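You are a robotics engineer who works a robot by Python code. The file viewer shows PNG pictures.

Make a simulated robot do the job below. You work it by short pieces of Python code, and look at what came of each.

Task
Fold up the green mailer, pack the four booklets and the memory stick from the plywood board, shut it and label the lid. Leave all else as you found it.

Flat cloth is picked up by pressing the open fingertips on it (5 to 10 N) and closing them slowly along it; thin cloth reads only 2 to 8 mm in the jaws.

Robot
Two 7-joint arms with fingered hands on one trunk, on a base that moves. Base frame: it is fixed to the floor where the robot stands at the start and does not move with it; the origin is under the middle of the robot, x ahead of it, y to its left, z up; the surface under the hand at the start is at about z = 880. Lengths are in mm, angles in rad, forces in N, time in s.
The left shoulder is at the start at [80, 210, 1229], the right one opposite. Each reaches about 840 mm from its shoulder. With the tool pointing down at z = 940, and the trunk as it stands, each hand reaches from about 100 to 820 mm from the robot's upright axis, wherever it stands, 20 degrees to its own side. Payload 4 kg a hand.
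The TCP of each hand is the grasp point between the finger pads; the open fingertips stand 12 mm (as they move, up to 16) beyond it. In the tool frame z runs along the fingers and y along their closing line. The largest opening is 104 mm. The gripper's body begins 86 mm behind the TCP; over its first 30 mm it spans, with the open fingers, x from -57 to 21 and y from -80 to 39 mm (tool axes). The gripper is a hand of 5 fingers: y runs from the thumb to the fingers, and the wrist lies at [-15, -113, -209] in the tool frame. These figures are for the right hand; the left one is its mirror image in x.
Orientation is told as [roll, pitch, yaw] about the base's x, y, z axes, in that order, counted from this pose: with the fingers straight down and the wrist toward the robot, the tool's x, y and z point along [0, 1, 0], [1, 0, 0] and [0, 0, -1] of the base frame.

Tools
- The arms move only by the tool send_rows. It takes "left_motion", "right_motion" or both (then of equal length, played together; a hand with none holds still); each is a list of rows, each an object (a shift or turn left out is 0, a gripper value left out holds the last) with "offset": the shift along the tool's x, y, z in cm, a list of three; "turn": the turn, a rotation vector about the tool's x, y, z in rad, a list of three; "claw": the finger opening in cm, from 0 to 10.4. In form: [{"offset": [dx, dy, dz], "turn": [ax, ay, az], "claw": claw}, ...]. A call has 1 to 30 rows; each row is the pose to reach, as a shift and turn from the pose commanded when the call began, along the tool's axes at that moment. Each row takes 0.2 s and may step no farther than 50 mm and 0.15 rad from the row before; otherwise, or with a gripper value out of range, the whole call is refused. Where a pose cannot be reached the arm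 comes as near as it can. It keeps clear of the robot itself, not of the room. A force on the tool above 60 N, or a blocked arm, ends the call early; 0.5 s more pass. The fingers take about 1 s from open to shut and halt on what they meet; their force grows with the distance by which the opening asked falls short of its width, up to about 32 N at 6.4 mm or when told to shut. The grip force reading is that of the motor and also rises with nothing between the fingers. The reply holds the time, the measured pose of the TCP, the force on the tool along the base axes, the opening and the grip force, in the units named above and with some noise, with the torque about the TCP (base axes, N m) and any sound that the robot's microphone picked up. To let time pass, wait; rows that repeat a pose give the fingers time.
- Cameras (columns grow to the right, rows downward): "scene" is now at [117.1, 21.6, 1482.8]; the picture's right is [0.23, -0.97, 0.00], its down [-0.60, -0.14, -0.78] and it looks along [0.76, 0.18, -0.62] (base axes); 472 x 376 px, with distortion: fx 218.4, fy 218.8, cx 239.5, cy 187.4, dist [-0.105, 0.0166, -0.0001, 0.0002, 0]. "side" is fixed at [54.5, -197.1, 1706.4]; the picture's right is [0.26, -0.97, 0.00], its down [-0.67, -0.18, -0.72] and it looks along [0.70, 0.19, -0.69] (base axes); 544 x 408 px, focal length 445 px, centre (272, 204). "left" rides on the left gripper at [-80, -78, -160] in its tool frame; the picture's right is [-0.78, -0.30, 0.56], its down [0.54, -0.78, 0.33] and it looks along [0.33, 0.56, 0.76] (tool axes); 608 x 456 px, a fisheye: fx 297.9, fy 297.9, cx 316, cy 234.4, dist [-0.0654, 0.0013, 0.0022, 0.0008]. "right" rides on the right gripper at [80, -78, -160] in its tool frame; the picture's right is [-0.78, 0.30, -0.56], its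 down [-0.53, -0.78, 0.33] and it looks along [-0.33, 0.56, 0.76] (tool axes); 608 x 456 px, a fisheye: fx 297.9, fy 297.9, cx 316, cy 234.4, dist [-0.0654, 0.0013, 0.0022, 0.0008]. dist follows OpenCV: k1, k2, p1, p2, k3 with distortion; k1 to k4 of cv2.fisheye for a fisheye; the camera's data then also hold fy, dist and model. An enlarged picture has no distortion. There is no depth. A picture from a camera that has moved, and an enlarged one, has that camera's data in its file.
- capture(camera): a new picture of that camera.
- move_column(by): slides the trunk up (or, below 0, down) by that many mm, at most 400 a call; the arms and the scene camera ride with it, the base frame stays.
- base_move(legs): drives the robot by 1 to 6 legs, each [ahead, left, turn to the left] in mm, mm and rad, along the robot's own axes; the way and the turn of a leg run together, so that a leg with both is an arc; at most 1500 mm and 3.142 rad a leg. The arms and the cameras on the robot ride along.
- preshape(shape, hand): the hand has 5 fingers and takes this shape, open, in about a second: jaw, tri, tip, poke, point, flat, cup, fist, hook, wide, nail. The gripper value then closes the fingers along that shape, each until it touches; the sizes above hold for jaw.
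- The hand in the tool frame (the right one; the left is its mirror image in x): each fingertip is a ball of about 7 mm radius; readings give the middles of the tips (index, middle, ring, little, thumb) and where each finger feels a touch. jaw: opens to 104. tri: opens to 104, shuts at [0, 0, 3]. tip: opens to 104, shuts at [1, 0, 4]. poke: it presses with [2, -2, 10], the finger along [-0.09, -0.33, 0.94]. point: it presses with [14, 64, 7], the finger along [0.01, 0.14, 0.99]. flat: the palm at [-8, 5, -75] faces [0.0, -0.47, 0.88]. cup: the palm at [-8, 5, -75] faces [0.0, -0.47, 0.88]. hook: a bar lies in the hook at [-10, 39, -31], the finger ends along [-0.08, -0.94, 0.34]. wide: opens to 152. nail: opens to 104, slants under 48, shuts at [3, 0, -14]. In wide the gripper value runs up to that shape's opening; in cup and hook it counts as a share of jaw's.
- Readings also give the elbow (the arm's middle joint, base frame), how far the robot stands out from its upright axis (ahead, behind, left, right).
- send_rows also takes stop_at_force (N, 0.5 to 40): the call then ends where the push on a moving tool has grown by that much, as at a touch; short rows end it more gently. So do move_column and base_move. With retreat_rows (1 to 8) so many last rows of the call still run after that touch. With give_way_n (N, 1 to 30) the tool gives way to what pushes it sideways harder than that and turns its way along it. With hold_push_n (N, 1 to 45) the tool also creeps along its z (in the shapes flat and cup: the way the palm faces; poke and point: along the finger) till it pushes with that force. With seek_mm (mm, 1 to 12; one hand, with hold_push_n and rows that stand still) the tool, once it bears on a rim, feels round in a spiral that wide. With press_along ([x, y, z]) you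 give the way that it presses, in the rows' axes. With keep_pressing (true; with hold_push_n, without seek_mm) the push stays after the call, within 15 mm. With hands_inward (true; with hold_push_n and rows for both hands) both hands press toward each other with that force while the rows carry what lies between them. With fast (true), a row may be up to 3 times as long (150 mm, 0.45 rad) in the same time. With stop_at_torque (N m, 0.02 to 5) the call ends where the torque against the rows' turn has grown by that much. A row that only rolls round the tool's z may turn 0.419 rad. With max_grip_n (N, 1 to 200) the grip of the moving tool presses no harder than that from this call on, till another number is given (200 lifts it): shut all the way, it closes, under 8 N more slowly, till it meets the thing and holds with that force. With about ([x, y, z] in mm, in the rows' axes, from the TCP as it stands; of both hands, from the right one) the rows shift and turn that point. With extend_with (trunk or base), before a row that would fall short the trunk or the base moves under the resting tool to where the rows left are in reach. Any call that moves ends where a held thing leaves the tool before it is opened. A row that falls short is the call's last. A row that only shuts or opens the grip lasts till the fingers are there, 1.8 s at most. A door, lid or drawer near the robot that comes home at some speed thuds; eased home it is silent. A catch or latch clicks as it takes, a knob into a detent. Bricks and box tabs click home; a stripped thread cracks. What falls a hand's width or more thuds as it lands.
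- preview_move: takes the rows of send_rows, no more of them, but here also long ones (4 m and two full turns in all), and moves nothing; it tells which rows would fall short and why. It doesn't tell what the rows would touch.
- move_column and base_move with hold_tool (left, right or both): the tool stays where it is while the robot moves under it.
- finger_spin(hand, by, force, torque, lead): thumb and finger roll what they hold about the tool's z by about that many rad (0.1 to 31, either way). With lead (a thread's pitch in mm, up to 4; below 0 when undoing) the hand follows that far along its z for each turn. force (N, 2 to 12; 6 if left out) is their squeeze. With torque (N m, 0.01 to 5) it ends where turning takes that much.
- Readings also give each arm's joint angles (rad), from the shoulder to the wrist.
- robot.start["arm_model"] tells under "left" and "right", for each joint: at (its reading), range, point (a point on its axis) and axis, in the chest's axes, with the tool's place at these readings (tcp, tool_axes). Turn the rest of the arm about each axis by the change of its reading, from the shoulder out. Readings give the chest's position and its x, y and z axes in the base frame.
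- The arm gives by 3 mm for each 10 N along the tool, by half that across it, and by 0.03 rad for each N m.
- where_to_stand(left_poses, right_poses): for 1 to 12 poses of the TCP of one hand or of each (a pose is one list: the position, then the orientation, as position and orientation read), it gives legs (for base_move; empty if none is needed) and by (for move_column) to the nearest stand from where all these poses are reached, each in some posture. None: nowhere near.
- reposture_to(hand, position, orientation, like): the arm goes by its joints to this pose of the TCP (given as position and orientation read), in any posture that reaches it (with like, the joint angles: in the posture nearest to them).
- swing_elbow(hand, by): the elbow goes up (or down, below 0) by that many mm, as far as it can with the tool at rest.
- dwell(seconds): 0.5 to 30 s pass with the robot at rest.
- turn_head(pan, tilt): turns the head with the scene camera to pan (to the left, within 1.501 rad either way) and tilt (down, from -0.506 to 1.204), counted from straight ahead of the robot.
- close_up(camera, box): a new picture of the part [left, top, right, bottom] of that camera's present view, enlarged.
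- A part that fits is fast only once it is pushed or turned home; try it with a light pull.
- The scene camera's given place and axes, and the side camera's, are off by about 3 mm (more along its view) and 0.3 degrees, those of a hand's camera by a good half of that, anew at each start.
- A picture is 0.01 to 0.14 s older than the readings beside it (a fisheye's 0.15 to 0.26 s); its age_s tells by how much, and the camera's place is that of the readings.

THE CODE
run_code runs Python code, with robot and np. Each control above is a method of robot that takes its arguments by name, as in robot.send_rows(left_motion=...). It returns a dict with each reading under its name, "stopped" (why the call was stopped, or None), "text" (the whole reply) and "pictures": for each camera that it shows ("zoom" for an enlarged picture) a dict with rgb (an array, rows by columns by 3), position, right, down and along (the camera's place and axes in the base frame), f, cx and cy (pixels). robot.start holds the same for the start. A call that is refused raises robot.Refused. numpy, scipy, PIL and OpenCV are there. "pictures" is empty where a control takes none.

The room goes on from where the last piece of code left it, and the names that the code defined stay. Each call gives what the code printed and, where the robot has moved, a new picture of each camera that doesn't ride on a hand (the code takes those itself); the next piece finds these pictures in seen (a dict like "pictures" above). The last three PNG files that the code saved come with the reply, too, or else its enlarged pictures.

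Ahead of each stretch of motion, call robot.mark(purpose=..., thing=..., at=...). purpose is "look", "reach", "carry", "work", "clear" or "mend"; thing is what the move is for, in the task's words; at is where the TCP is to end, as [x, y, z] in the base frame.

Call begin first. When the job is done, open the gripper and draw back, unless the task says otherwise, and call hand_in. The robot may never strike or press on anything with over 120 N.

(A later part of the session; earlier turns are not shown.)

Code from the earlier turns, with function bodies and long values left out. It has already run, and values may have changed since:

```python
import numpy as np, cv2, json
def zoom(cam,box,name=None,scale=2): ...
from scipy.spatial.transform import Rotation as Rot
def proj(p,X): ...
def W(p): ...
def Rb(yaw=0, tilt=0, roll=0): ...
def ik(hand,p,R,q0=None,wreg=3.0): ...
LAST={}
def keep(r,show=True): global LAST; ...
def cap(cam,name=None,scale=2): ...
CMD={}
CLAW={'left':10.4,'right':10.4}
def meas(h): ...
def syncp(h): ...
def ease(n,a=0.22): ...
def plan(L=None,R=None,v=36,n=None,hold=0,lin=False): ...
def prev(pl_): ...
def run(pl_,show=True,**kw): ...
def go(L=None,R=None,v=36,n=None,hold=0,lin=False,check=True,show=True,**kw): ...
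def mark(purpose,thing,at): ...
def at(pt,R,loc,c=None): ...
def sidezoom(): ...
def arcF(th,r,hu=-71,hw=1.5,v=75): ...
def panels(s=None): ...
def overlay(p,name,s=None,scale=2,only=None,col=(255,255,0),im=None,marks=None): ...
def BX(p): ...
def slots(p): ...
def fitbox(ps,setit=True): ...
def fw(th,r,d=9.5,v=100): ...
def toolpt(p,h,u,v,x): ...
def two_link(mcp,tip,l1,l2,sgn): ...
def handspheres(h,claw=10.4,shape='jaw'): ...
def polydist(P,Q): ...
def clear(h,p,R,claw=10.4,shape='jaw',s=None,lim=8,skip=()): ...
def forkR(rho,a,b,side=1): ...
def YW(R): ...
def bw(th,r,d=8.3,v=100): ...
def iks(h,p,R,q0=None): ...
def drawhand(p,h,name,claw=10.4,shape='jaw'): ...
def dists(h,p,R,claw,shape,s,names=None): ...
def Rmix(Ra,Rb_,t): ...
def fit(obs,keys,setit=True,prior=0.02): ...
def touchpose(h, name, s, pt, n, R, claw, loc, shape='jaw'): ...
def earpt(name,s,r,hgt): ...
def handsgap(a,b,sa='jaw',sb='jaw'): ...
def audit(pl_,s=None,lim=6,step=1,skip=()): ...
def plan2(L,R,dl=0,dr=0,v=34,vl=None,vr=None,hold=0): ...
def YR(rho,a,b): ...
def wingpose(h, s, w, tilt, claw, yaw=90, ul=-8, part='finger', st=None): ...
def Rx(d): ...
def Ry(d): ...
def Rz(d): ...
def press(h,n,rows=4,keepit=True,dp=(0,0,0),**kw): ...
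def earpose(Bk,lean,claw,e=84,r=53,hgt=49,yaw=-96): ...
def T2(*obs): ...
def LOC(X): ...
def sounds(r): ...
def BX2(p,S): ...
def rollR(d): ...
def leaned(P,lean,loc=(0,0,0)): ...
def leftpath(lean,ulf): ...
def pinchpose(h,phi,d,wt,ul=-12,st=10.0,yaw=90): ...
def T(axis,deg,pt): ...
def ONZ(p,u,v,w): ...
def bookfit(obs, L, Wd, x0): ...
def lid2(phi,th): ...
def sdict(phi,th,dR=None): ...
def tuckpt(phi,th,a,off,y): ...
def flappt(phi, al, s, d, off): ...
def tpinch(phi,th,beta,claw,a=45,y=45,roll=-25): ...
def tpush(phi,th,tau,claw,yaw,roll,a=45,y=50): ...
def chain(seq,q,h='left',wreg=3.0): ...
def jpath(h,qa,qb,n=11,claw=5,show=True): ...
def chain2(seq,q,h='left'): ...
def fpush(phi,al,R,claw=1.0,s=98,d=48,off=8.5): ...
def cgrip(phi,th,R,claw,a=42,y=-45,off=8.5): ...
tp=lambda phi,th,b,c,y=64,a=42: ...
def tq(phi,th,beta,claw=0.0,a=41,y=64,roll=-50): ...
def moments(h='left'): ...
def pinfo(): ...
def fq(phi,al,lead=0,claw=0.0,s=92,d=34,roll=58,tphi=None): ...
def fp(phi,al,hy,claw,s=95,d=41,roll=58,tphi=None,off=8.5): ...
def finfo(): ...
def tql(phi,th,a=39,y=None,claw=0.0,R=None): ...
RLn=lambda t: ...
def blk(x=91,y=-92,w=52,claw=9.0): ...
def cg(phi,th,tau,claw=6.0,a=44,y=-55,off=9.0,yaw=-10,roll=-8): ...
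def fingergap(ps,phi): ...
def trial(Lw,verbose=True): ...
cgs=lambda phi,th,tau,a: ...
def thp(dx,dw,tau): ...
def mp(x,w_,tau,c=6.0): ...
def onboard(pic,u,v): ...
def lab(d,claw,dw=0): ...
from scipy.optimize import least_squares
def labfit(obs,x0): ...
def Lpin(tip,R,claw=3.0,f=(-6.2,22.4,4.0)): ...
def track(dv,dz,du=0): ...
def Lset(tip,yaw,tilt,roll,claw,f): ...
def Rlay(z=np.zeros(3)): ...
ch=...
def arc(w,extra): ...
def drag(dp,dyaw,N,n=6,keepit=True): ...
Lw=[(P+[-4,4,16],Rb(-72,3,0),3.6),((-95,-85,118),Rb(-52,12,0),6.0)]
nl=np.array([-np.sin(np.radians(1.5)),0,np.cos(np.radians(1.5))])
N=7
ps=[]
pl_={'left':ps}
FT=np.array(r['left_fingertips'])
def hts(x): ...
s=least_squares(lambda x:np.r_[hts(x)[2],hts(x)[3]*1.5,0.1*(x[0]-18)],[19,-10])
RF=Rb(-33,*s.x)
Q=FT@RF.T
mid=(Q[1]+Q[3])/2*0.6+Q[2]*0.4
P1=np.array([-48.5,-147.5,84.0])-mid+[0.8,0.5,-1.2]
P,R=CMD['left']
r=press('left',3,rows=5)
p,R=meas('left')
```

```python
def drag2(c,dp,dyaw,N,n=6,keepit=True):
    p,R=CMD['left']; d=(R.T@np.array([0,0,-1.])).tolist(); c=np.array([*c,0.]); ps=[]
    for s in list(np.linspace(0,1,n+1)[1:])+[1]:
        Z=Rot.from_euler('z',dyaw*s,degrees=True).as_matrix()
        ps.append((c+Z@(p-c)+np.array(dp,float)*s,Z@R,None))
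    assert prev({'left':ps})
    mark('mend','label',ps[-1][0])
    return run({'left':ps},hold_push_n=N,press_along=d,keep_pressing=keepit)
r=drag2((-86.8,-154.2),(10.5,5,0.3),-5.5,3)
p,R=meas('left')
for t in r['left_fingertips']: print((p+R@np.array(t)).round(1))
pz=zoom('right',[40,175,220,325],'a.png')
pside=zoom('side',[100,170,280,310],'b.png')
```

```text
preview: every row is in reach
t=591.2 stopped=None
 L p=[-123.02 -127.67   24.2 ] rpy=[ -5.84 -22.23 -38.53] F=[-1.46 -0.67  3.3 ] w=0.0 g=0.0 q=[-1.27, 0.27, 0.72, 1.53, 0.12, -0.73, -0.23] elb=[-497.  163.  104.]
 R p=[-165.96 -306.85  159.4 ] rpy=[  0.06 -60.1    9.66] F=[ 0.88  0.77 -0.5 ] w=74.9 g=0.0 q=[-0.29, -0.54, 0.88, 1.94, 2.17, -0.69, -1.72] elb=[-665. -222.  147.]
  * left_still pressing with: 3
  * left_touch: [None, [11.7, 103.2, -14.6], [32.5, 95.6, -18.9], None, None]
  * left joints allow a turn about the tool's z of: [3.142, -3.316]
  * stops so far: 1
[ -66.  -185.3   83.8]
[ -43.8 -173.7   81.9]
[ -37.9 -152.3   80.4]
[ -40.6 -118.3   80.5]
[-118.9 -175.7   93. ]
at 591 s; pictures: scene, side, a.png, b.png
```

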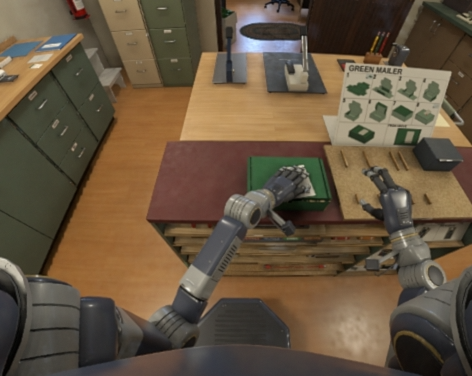

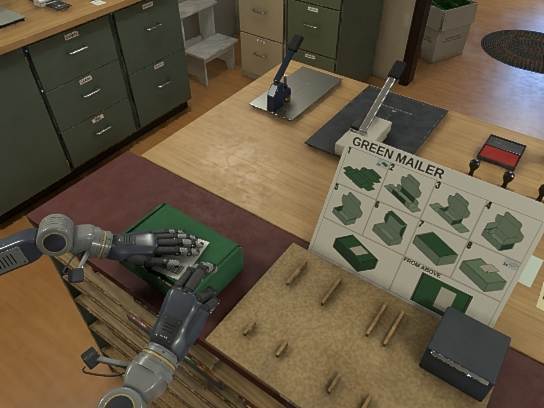

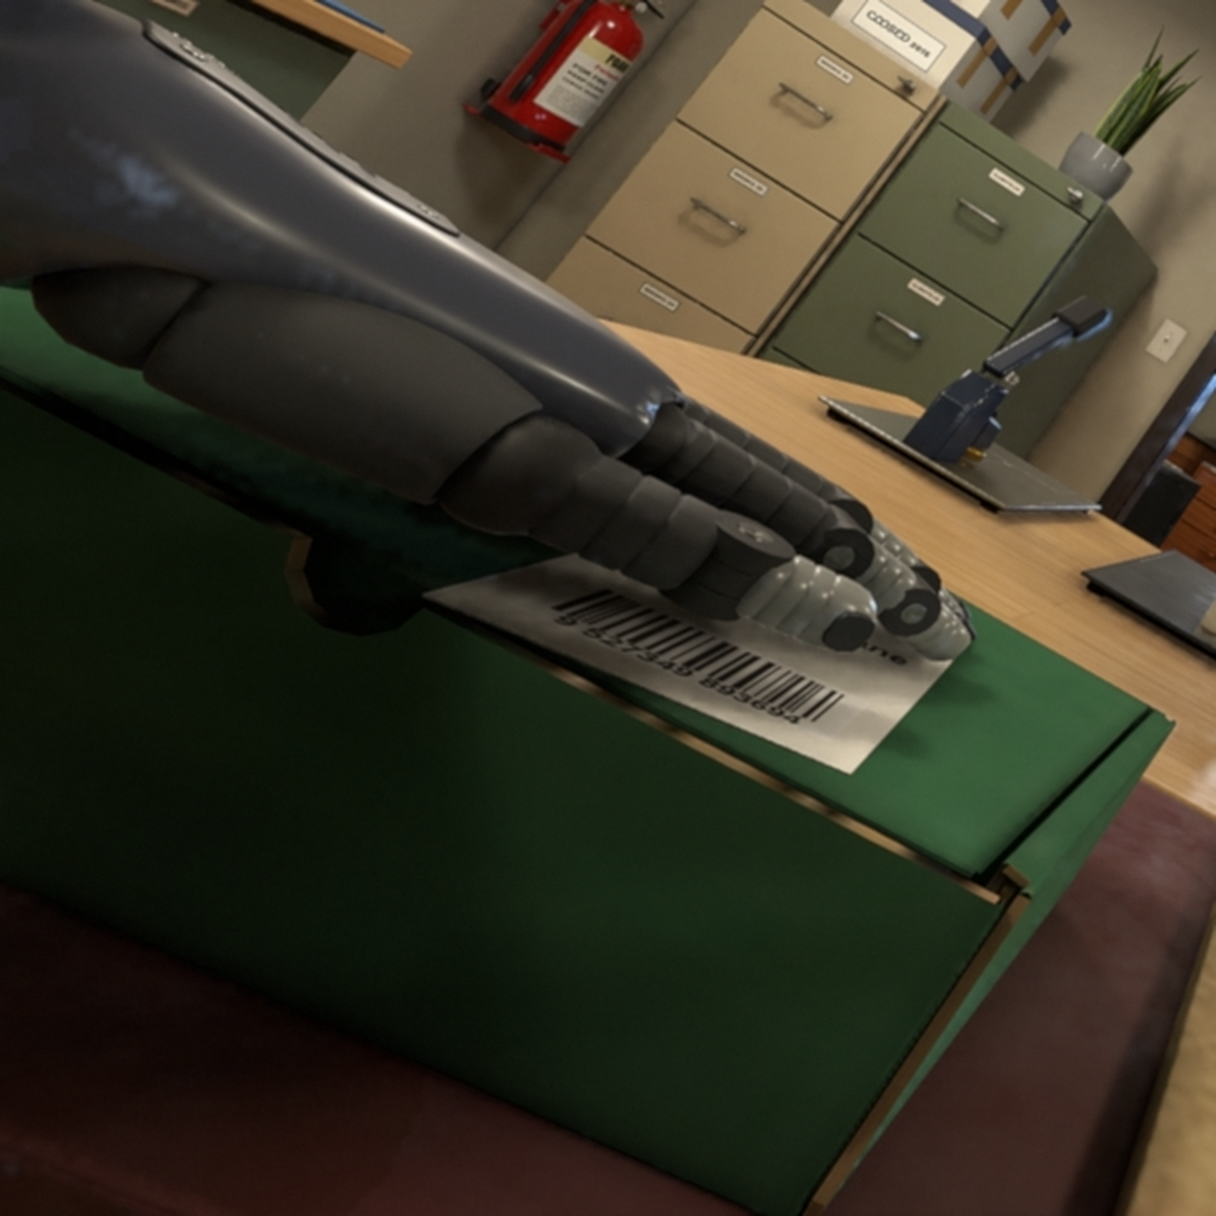

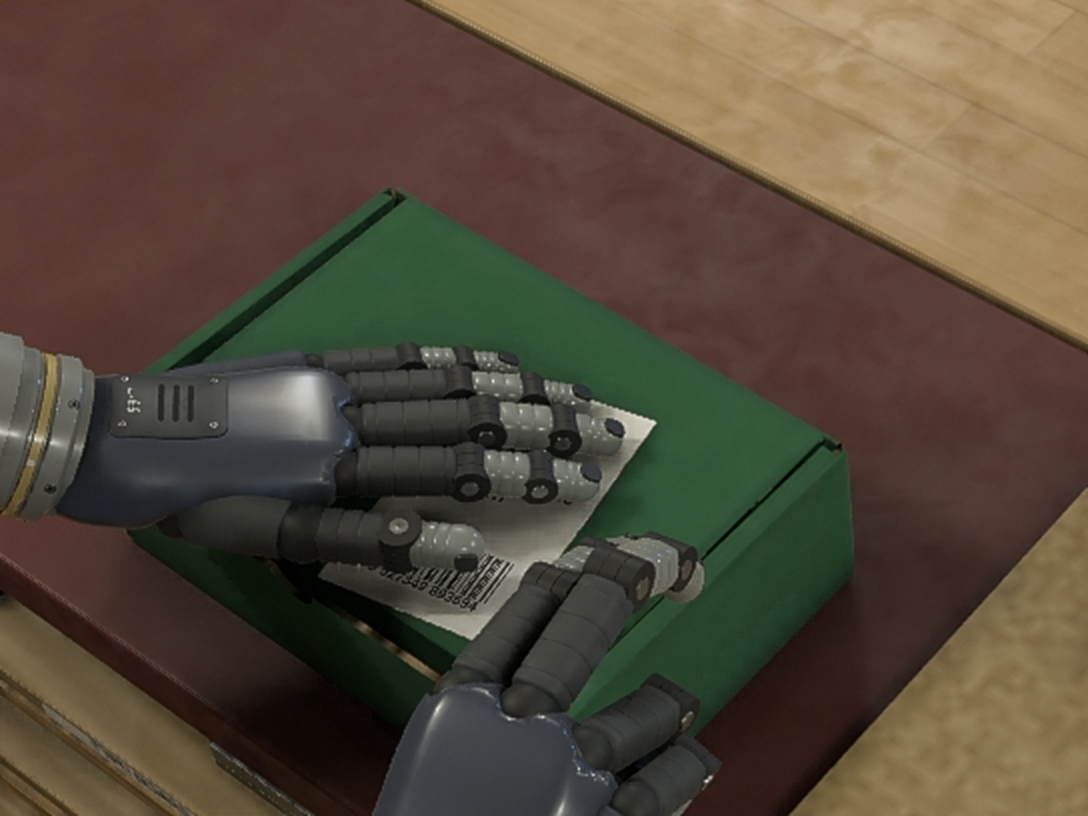

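```python
NAILL=np.array([-4.5,-29.6,12.0])   # left thumb nail corner at claw 3.6 (jaw)
def nailpose(pt,yaw,tilt,roll=0,h='left'):
    R=Rb(yaw,tilt,roll); n=NAILL*([1,1,1] if h=='left' else [-1,1,1])
    return (np.array(pt,float)-R@n,R,3.6)
syncp('left'); CLAW['left']=3.6
P,R=CMD['left']
for yaw,tilt in ((0,15),(-10,15),(10,15),(-20,15)):
    Lw=[(P+[0,0,40],R,3.6),nailpose((-140,-170,115),yaw,tilt),nailpose((-142,-182,71),yaw,tilt),nailpose((-124,-152,72),yaw,tilt)]
    pl_=plan(Lw,None,v=25)
    print(yaw,tilt,round(handsgap(Lw[2],(*CMD['right'],7.5))),end=' '); prev(pl_)
    q,e,er=ik('left',Lw[2][0]-ch,Lw[2][1],np.array(LAST['left_joint angles']),wreg=1.0); print('   ',q.round(2),round(e,1))
```

```text
0 15 11 preview: every row is in reach
    [-1.32  0.72  0.47  1.21 -1.   -1.25  0.88] 0.0
-10 15 32 preview: every row is in reach
    [-1.35  0.68  0.55  1.3  -0.88 -1.13  0.66] 0.0
10 15 -7 preview: every row is in reach
    [-1.29  0.77  0.39  1.1  -1.07 -1.38  1.08] 0.0
-20 15 55 preview: every row is in reach
    [-1.36  0.65  0.62  1.36 -0.71 -1.05  0.41] 0.0
at 591 s; pictures: scene, side
```

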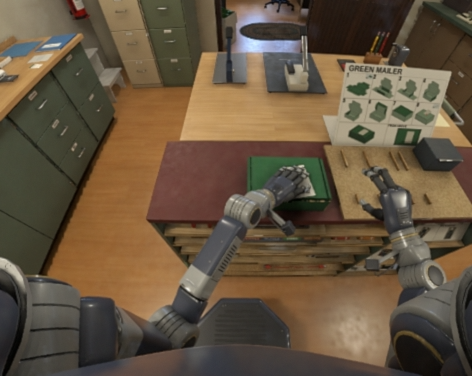

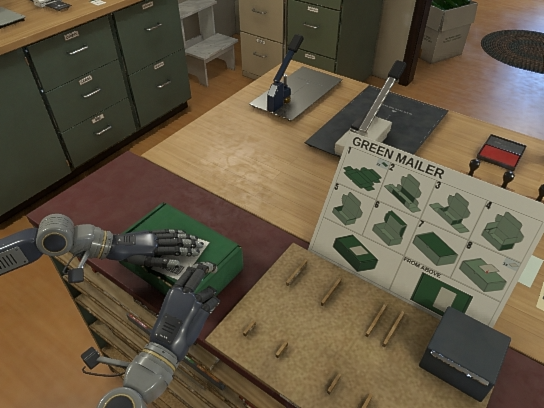

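```python
P,R=CMD['left']
H=nailpose((-143,-181,118),4,15)
N=10; E=ease(N)
CLAW['left']=10.4
pl_=plan([(P+[0,-2,30],Rb(-36,20,-5),10.4),(H[0],H[1],10.4)],[(CMD['right'][0]+[-5,-45,0],Rb(16,60,0),7.5)],v=26)
pl_['left']=[(a,b,None) for a,b,c in pl_['left']]
FT=np.array(LAST['left_fingertips'])
gm=1e9
for (a,b,c),rr in zip(pl_['left'],pl_['right']):
    Nr,Pr,rad=handspheres('right',7.5); Xr=rr[0]+Pr@rr[1].T; Xl=a+FT@b.T
    gm=min(gm,(np.linalg.norm(Xl[:,None]-Xr[None],axis=2)-rad[None]-8).min(),handsgap((a,b,10.4),rr))
print(len(pl_['left']),'gap',gm,'end gap',handsgap(nailpose((-142,-182,71),4,15),pl_['right'][-1]))
if gm>15 and prev(pl_):
    mark('mend','label',H[0])
    r=run(pl_)
    r=robot.preshape(shape='jaw',hand='left'); keep(r); CLAW['left']=10.4
    r=go([nailpose((-143,-181,84),4,15)],None,n=4,hold=3)
    print(r['left_fingertips'])
    pz=cap('right','a.png'); pl=cap('left','b.png')
```

```text
12 gap 70.32838166068854 end gap 51.53909215453426
preview: every row is in reach
t=594.1 stopped=None
 L p=[-119.52 -176.13  137.1 ] rpy=[  0.06 -14.9    3.93] F=[-0.49 -0.4  -0.5 ] w=0.0 g=0.0 q=[-1.43, 0.85, 0.62, 1.23, -1.16, -1.31, 0.82] elb=[-484.   16.  189.]
 R p=[-171.3  -350.14  160.4 ] rpy=[  0.52 -60.1   15.21] F=[-0.51 -0.62  0.1 ] w=74.9 g=0.1 q=[-0.55, -0.51, 1.27, 1.78, 2.18, -0.93, -1.61] elb=[-643. -253.  136.]
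  * left joints allow a turn about the tool's z of: [2.967, -1.222]
  * right joints allow a turn about the tool's z of: [1.571, -2.618]
  * stops so far: 1
t=595.0 stopped=None
 L p=[-119.52 -176.13  136.8 ] rpy=[  0.06 -14.9    3.81] F=[ 0.24 -0.34  0.  ] w=97.2 g=0.0 q=[-1.43, 0.85, 0.62, 1.24, -1.15, -1.31, 0.82] elb=[-484.   16.  188.]
 R p=[-171.26 -350.24  160.7 ] rpy=[  0.57 -60.1   15.61] F=[ 0.08  0.35 -0.4 ] w=74.9 g=0.0 q=[-0.56, -0.51, 1.29, 1.77, 2.18, -0.94, -1.61] elb=[-639. -252.  136.]
  * stops so far: 1
preview: every row is in reach
t=596.9 stopped=None
 L p=[-119.84 -176.68  104.4 ] rpy=[  0.06 -14.9    3.81] F=[ 0.56  0.22 -0.2 ] w=35.2 g=0.1 q=[-1.42, 0.8, 0.62, 1.2, -1.14, -1.26, 0.89] elb=[-483.   26.  177.]
 R p=[-171.26 -350.24  160.7 ] rpy=[  0.57 -60.1   15.61] F=[-0.19 -0.07 -0.7 ] w=74.9 g=0.1 q=[-0.56, -0.51, 1.29, 1.77, 2.18, -0.94, -1.61] elb=[-639. -252.  136.]
  * left_mean force: [0.12, -0.01, 0.03]
  * right_mean force: [-0.1, -0.11, 0.05]
  * left joints allow a turn about the tool's z of: [2.967, -1.222]
  * stops so far: 1
[[-5.8, 24.0, 4.0], [11.2, 25.5, 3.2], [27.2, 25.0, 0.9], [42.6, 28.1, -11.8], [-0.5, -25.5, 3.3]]
at 597 s; pictures: scene, side, a.png, b.png
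```

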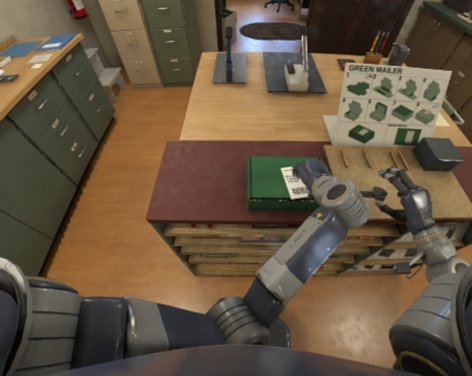

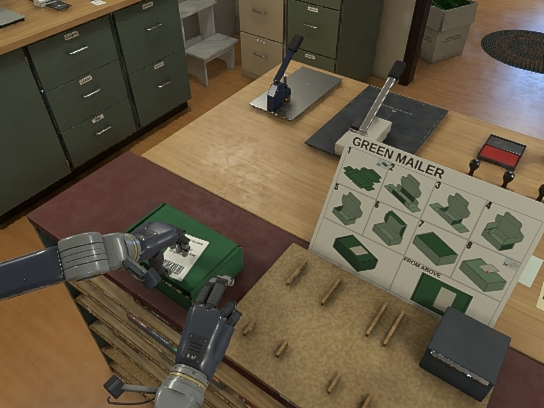

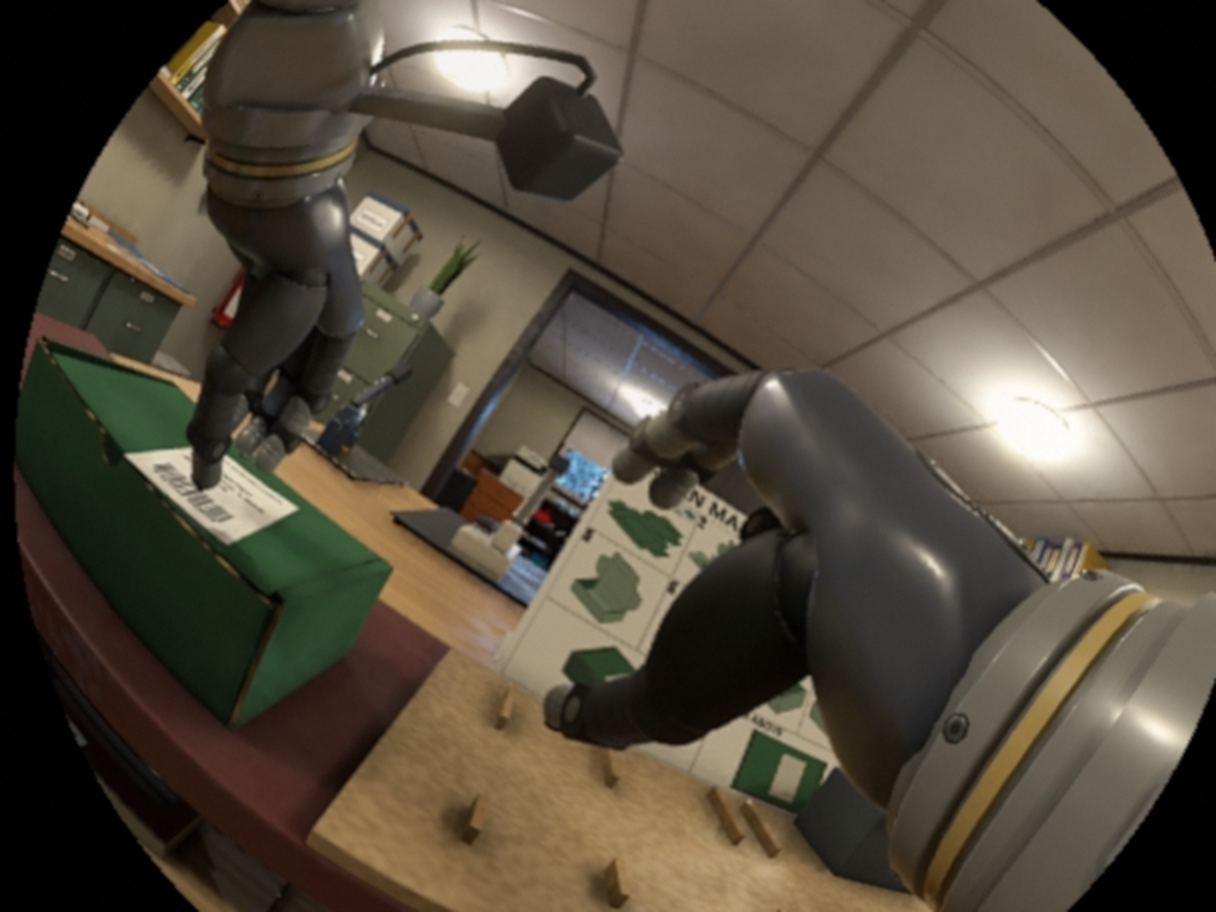

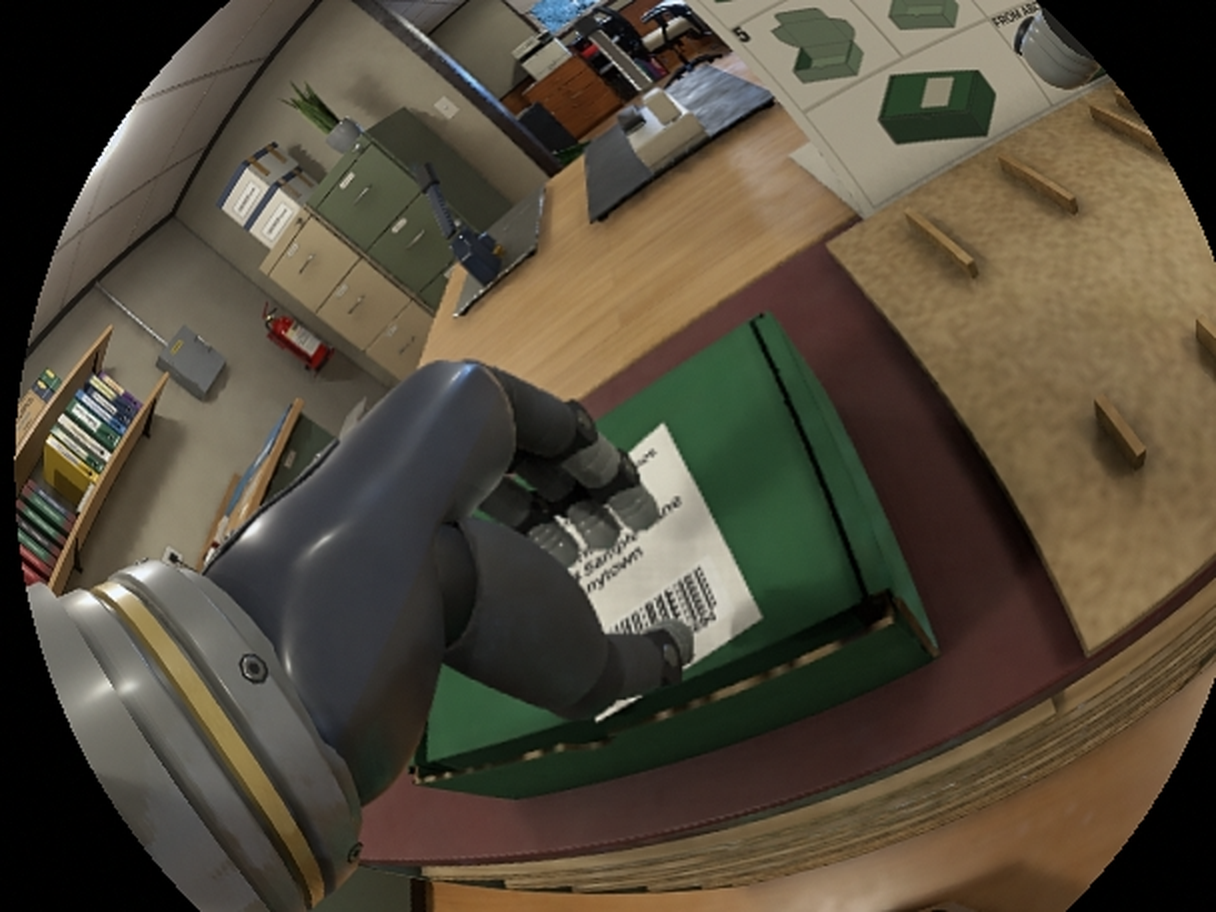

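```python
pz=zoom('right',[70,215,140,285],'a.png')
plz=zoom('left',[305,280,395,370],'b.png')
pside=zoom('side',[140,235,220,295],'c.png')
p,R=meas('left'); n=p+R@NAILL; print('nail',n,'thumb',p+R@np.array(r['left_fingertips'][4]))
for q in (pz,plz,pside): print((proj(q,W(n))+.5)*2,(proj(q,W(p+R@np.array(r['left_fingertips'][4])))+.5)*2)
```

```text
nail [-145.01 -182.86   85.19] thumb [-143.55 -178.76   94.65]
[[629.72 559.38]] [[670.03 438.76]]
[[587.39 565.28]] [[422.93 509.69]]
[[423.07 544.95]] [[400.84 487.48]]
at 597 s; pictures: a.png, b.png, c.png
```

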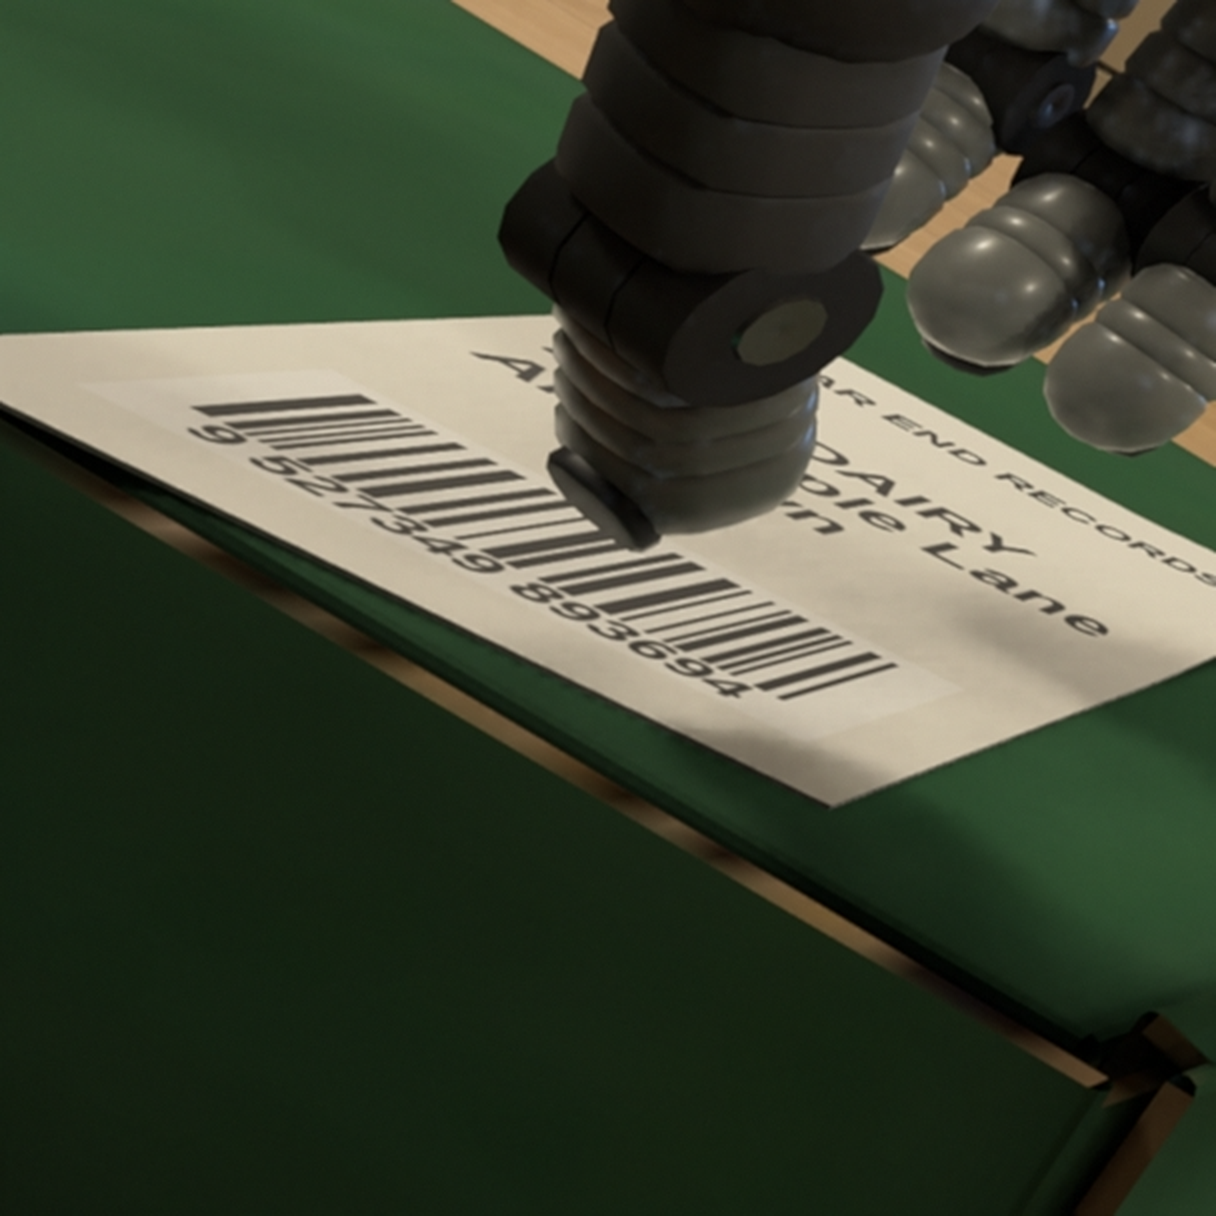

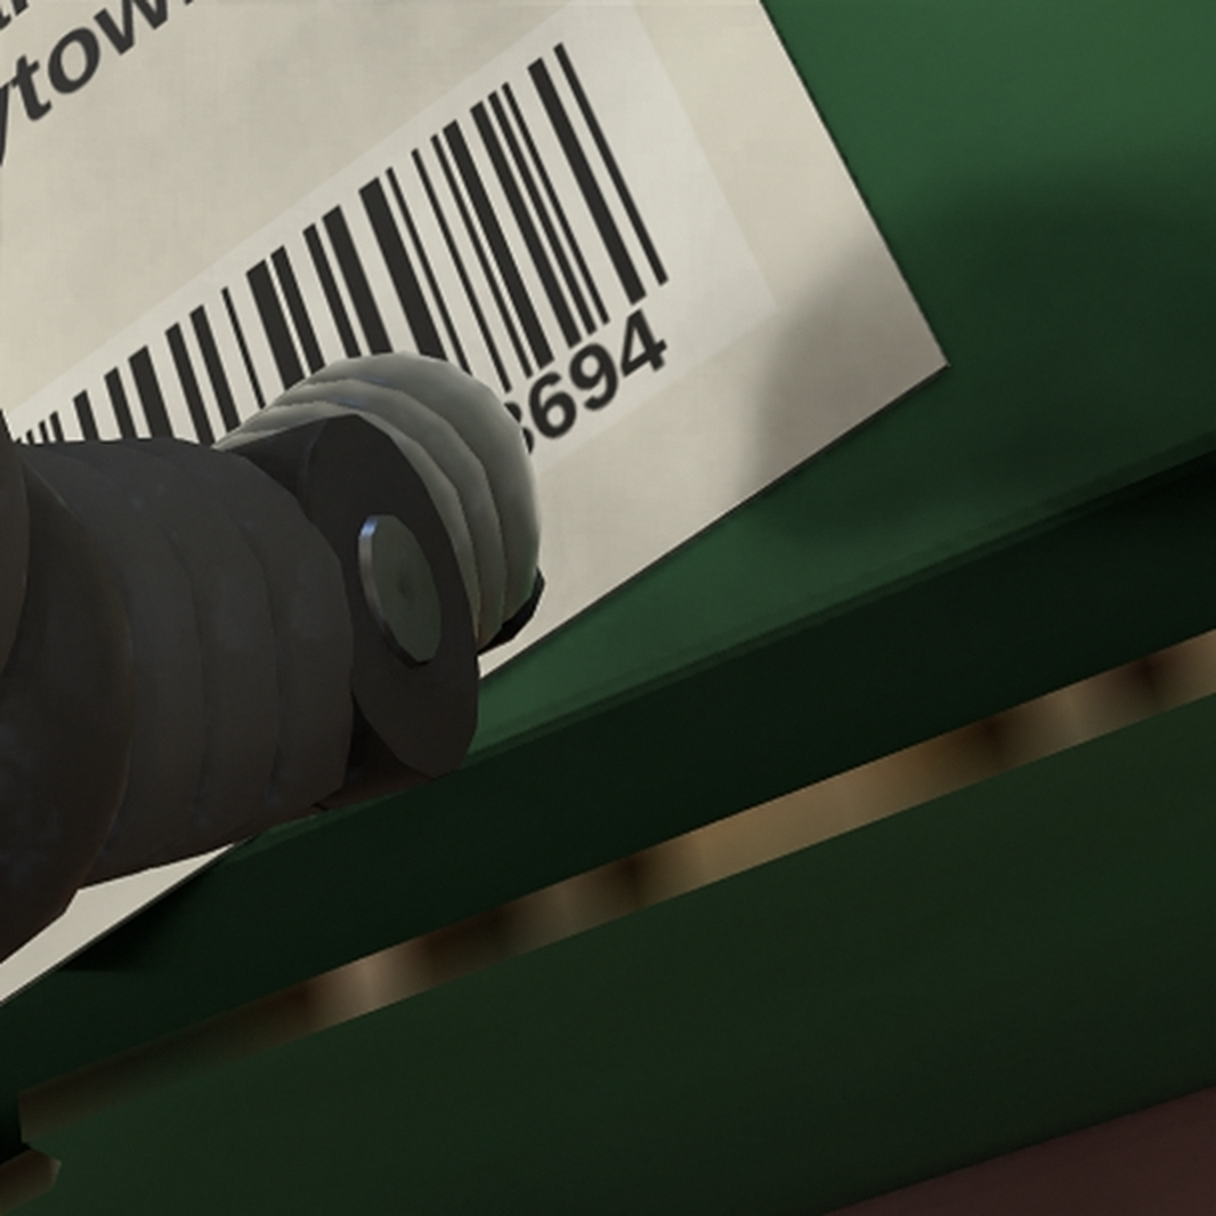

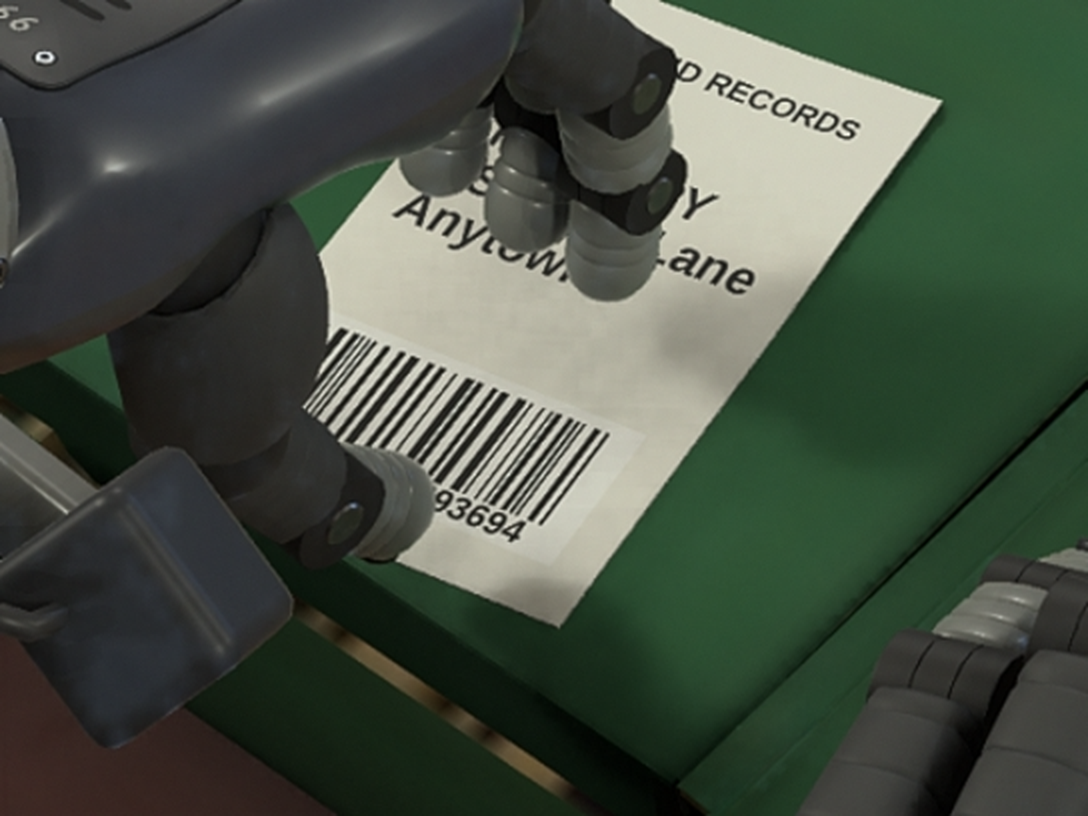

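```python
NR=T2((plz,947,365),(pz,832,806)); print(NR)
for w in (NR[0][2],72.5):
    print(w,'label',ONZ(plz,947,365,w),ONZ(plz,480,680,w),'lid top edge',ONZ(plz,1216,432,w-.5),ONZ(plz,470,745,w-.5),'outer',ONZ(plz,470,765,w-1.5))
print('nail visual',T2((plz,541,585),(pz,645,548)))
print(CMD['left'][0]-meas('left')[0])
```

```text
(array([-134.78, -201.62,   71.81]), [0.8, 0.8])
71.80845887413864 label [-135.1  -200.84   71.81] [-141.44 -167.28   71.81] lid top edge [-144.77 -214.2    71.31] [-144.67 -165.61   71.31] outer [-145.29 -164.8    70.31]
72.5 label [-135.5 -201.1   72.5] [-141.81 -167.68   72.5 ] lid top edge [-145.13 -214.41   72.  ] [-145.03 -166.02   72.  ] outer [-145.65 -165.21   71.  ]
nail visual (array([-145.45, -182.09,   86.84]), [1.4, 1.4])
[ 1.95  1.95 -1.15]
at 597 s; pictures: none, as the robot has not moved
```

```python
P,R=CMD['left']; D=np.array([3.0,-3.1,-11.5])
mark('mend','label',P+D)
r=run({'left':[(P+D*[.6,.6,.35],R,3.6),(P+D*[1,1,.75],R,3.6),(P+D,R,3.6)]},show=False)
r=press('left',2.5,rows=5)
p,R=meas('left'); print('nail',p+R@NAILL,[p+R@np.array(t) for t in r['left_touch'] if t is not None] if r.get('left_touch') else None)
pz=zoom('right',[70,215,140,285],'a.png')
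plz=zoom('left',[305,280,395,370],'b.png')
```

```text
t=599.0 stopped=None
 L p=[-115.76 -179.51   90.2 ] rpy=[  0.17 -14.84   3.81] F=[-0.14  0.37  3.7 ] w=35.9 g=0.1 q=[-1.41, 0.79, 0.62, 1.15, -1.14, -1.23, 0.93] elb=[-482.   30.  175.]
 R p=[-171.52 -350.12  160.8 ] rpy=[  0.57 -60.05  15.56] F=[-0.84 -0.32  1.1 ] w=74.9 g=0.0 q=[-0.57, -0.51, 1.29, 1.77, 2.18, -0.94, -1.61] elb=[-639. -254.  135.]
  * left_mean force: [-0.3, 0.25, 1.01]
  * left_still pressing with: 2.5
  * left_touch: [None, None, None, None, [-2.8, -29.2, 12.4]]
  * right_mean force: [0.15, -0.14, -0.02]
  * left joints allow a turn about the tool's z of: [2.793, -1.047]
  * stops so far: 1
nail [-140.94 -185.66   71.01] [array([-140.57, -183.93,   70.73])]
at 599 s; pictures: scene, side, a.png, b.png
```

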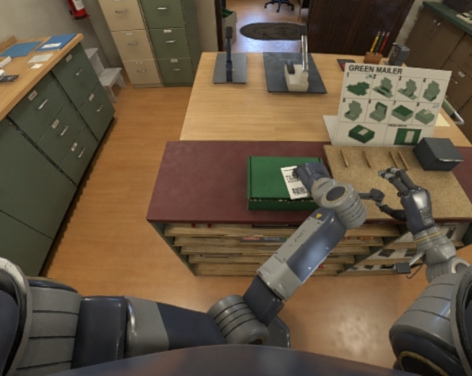

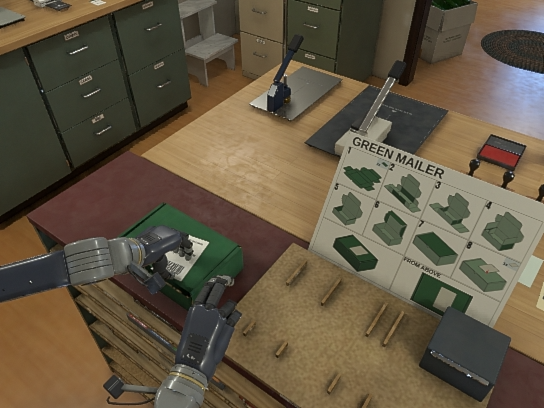

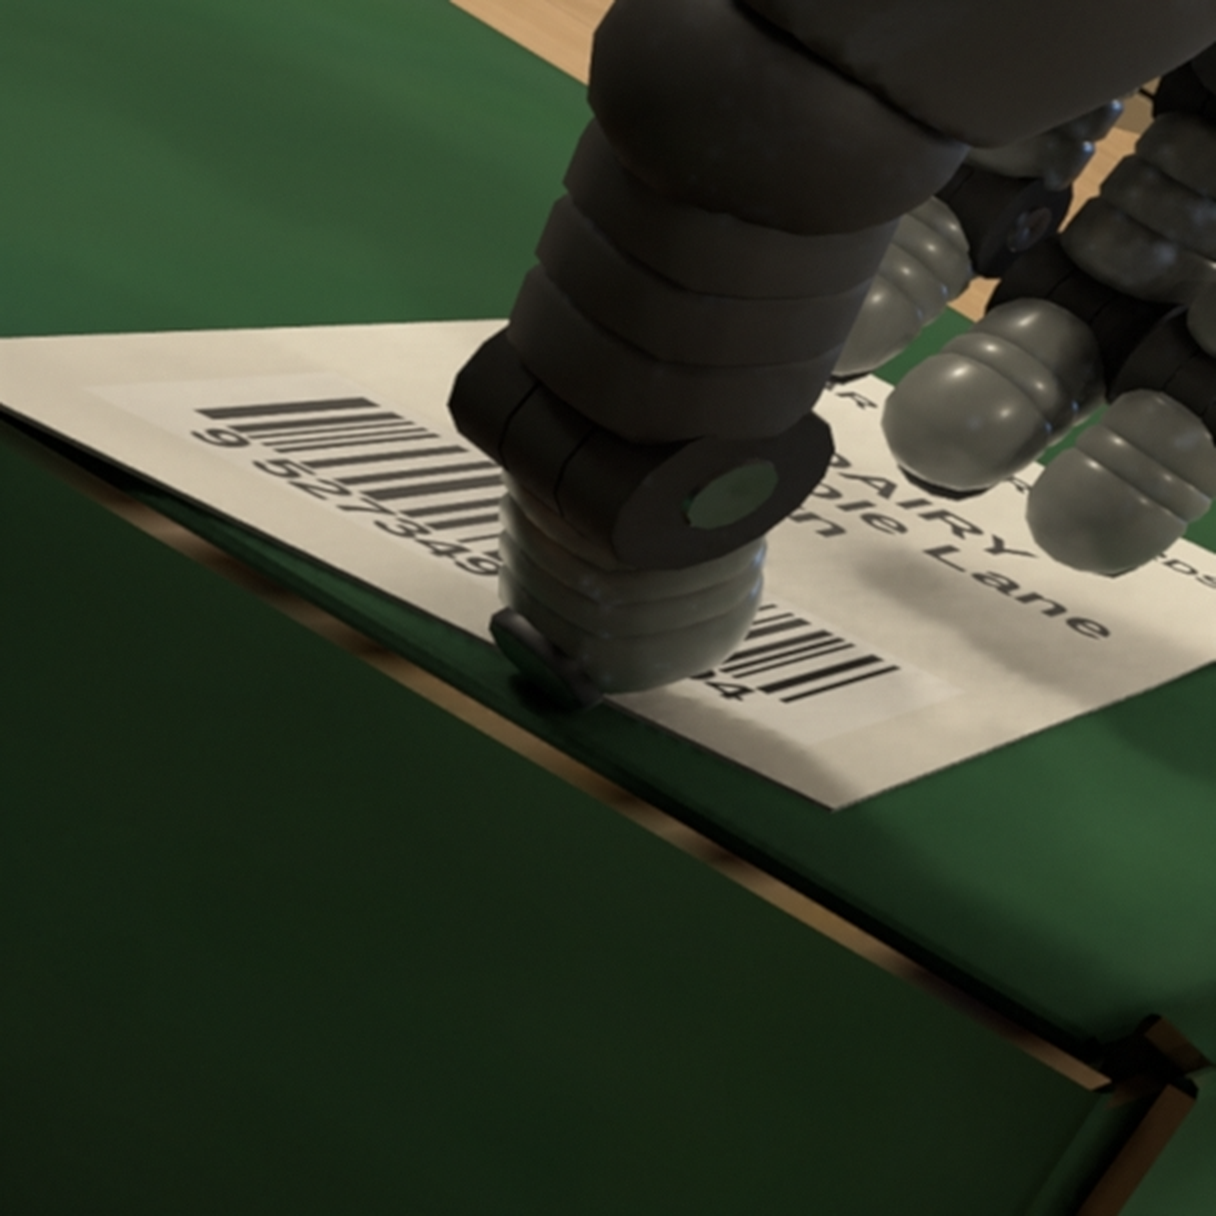

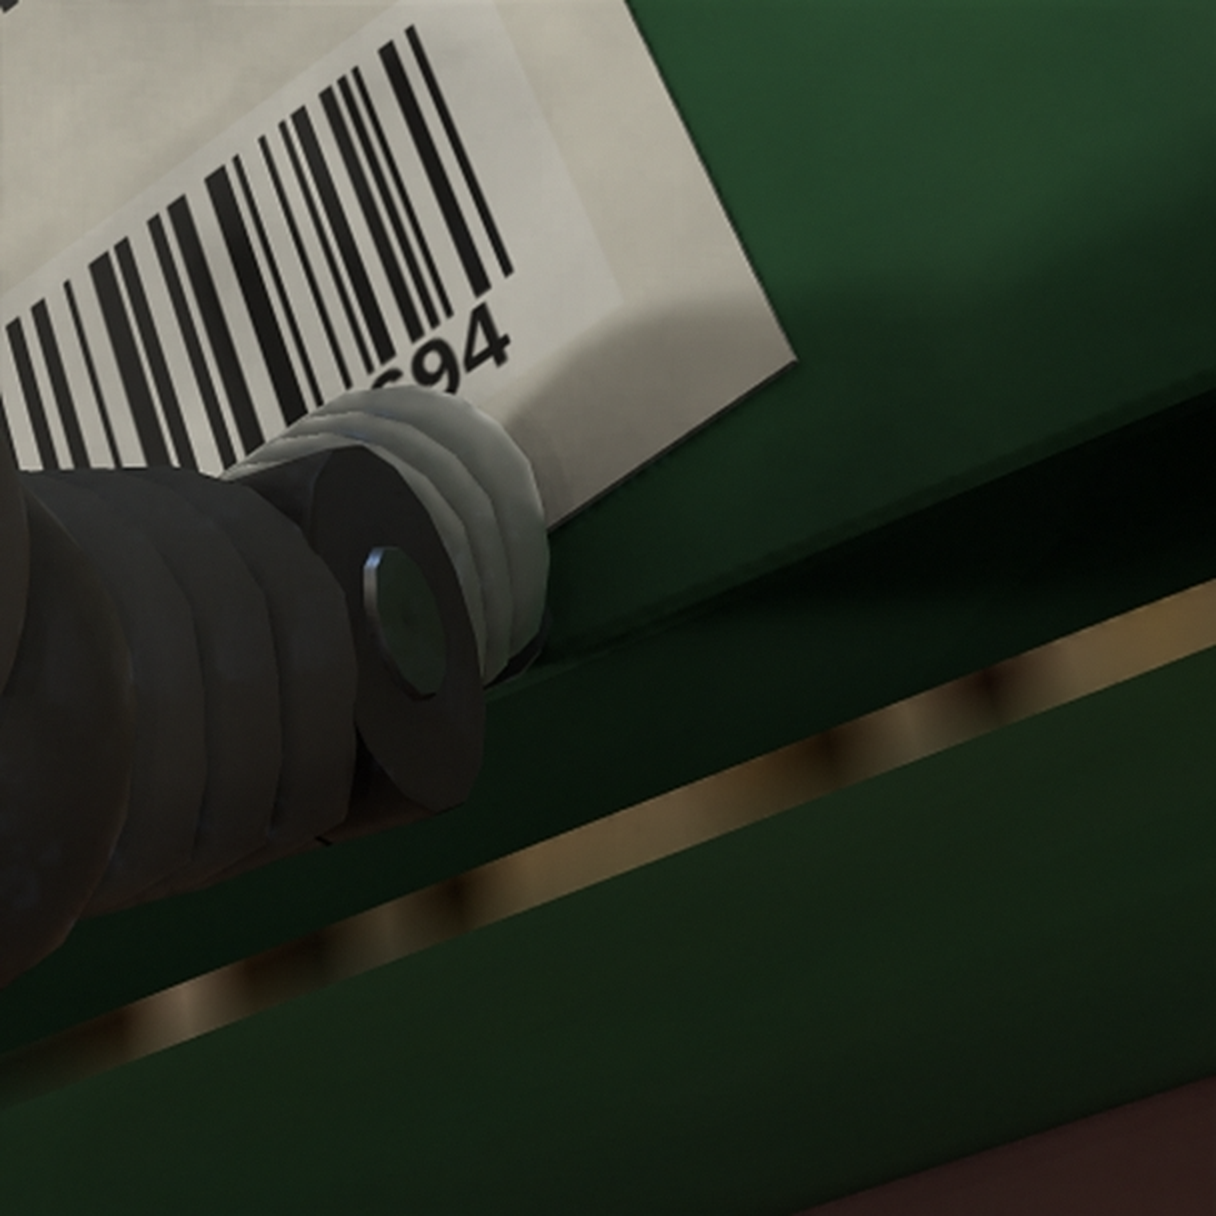

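```python
r=drag2((0,0),(10,5,0.3),0,1.5,n=6)
p,R=meas('left'); print('nail',p+R@NAILL,[p+R@np.array(t) for t in r['left_touch'] if t is not None] if r.get('left_touch') else None)
pz=zoom('right',[70,215,140,285],'a.png')
plz=zoom('left',[305,280,395,370],'b.png')
pside=zoom('side',[100,170,280,310],'c.png')
```

```text
preview: every row is in reach
t=600.7 stopped=None
 L p=[-105.63 -174.65   91.1 ] rpy=[  0.11 -14.67   3.98] F=[ 0.63  0.03 -0.1 ] w=35.7 g=0.0 q=[-1.38, 0.8, 0.62, 1.15, -1.14, -1.22, 0.91] elb=[-479.   30.  175.]
 R p=[-171.04 -350.26  160.6 ] rpy=[  0.63 -59.93  15.61] F=[-0.24 -0.2   0.1 ] w=74.9 g=0.1 q=[-0.57, -0.51, 1.29, 1.77, 2.18, -0.94, -1.61] elb=[-639. -254.  135.]
  * left_still pressing with: 1.5
  * left_touch: [None, None, None, None, [-4.9, -28.9, 11.4]]
  * left joints allow a turn about the tool's z of: [2.793, -1.047]
  * stops so far: 1
nail [-130.85 -180.9    71.99] [array([-130.3 , -181.26,   72.74])]
at 601 s; pictures: scene, side, a.png, b.png, c.png
```

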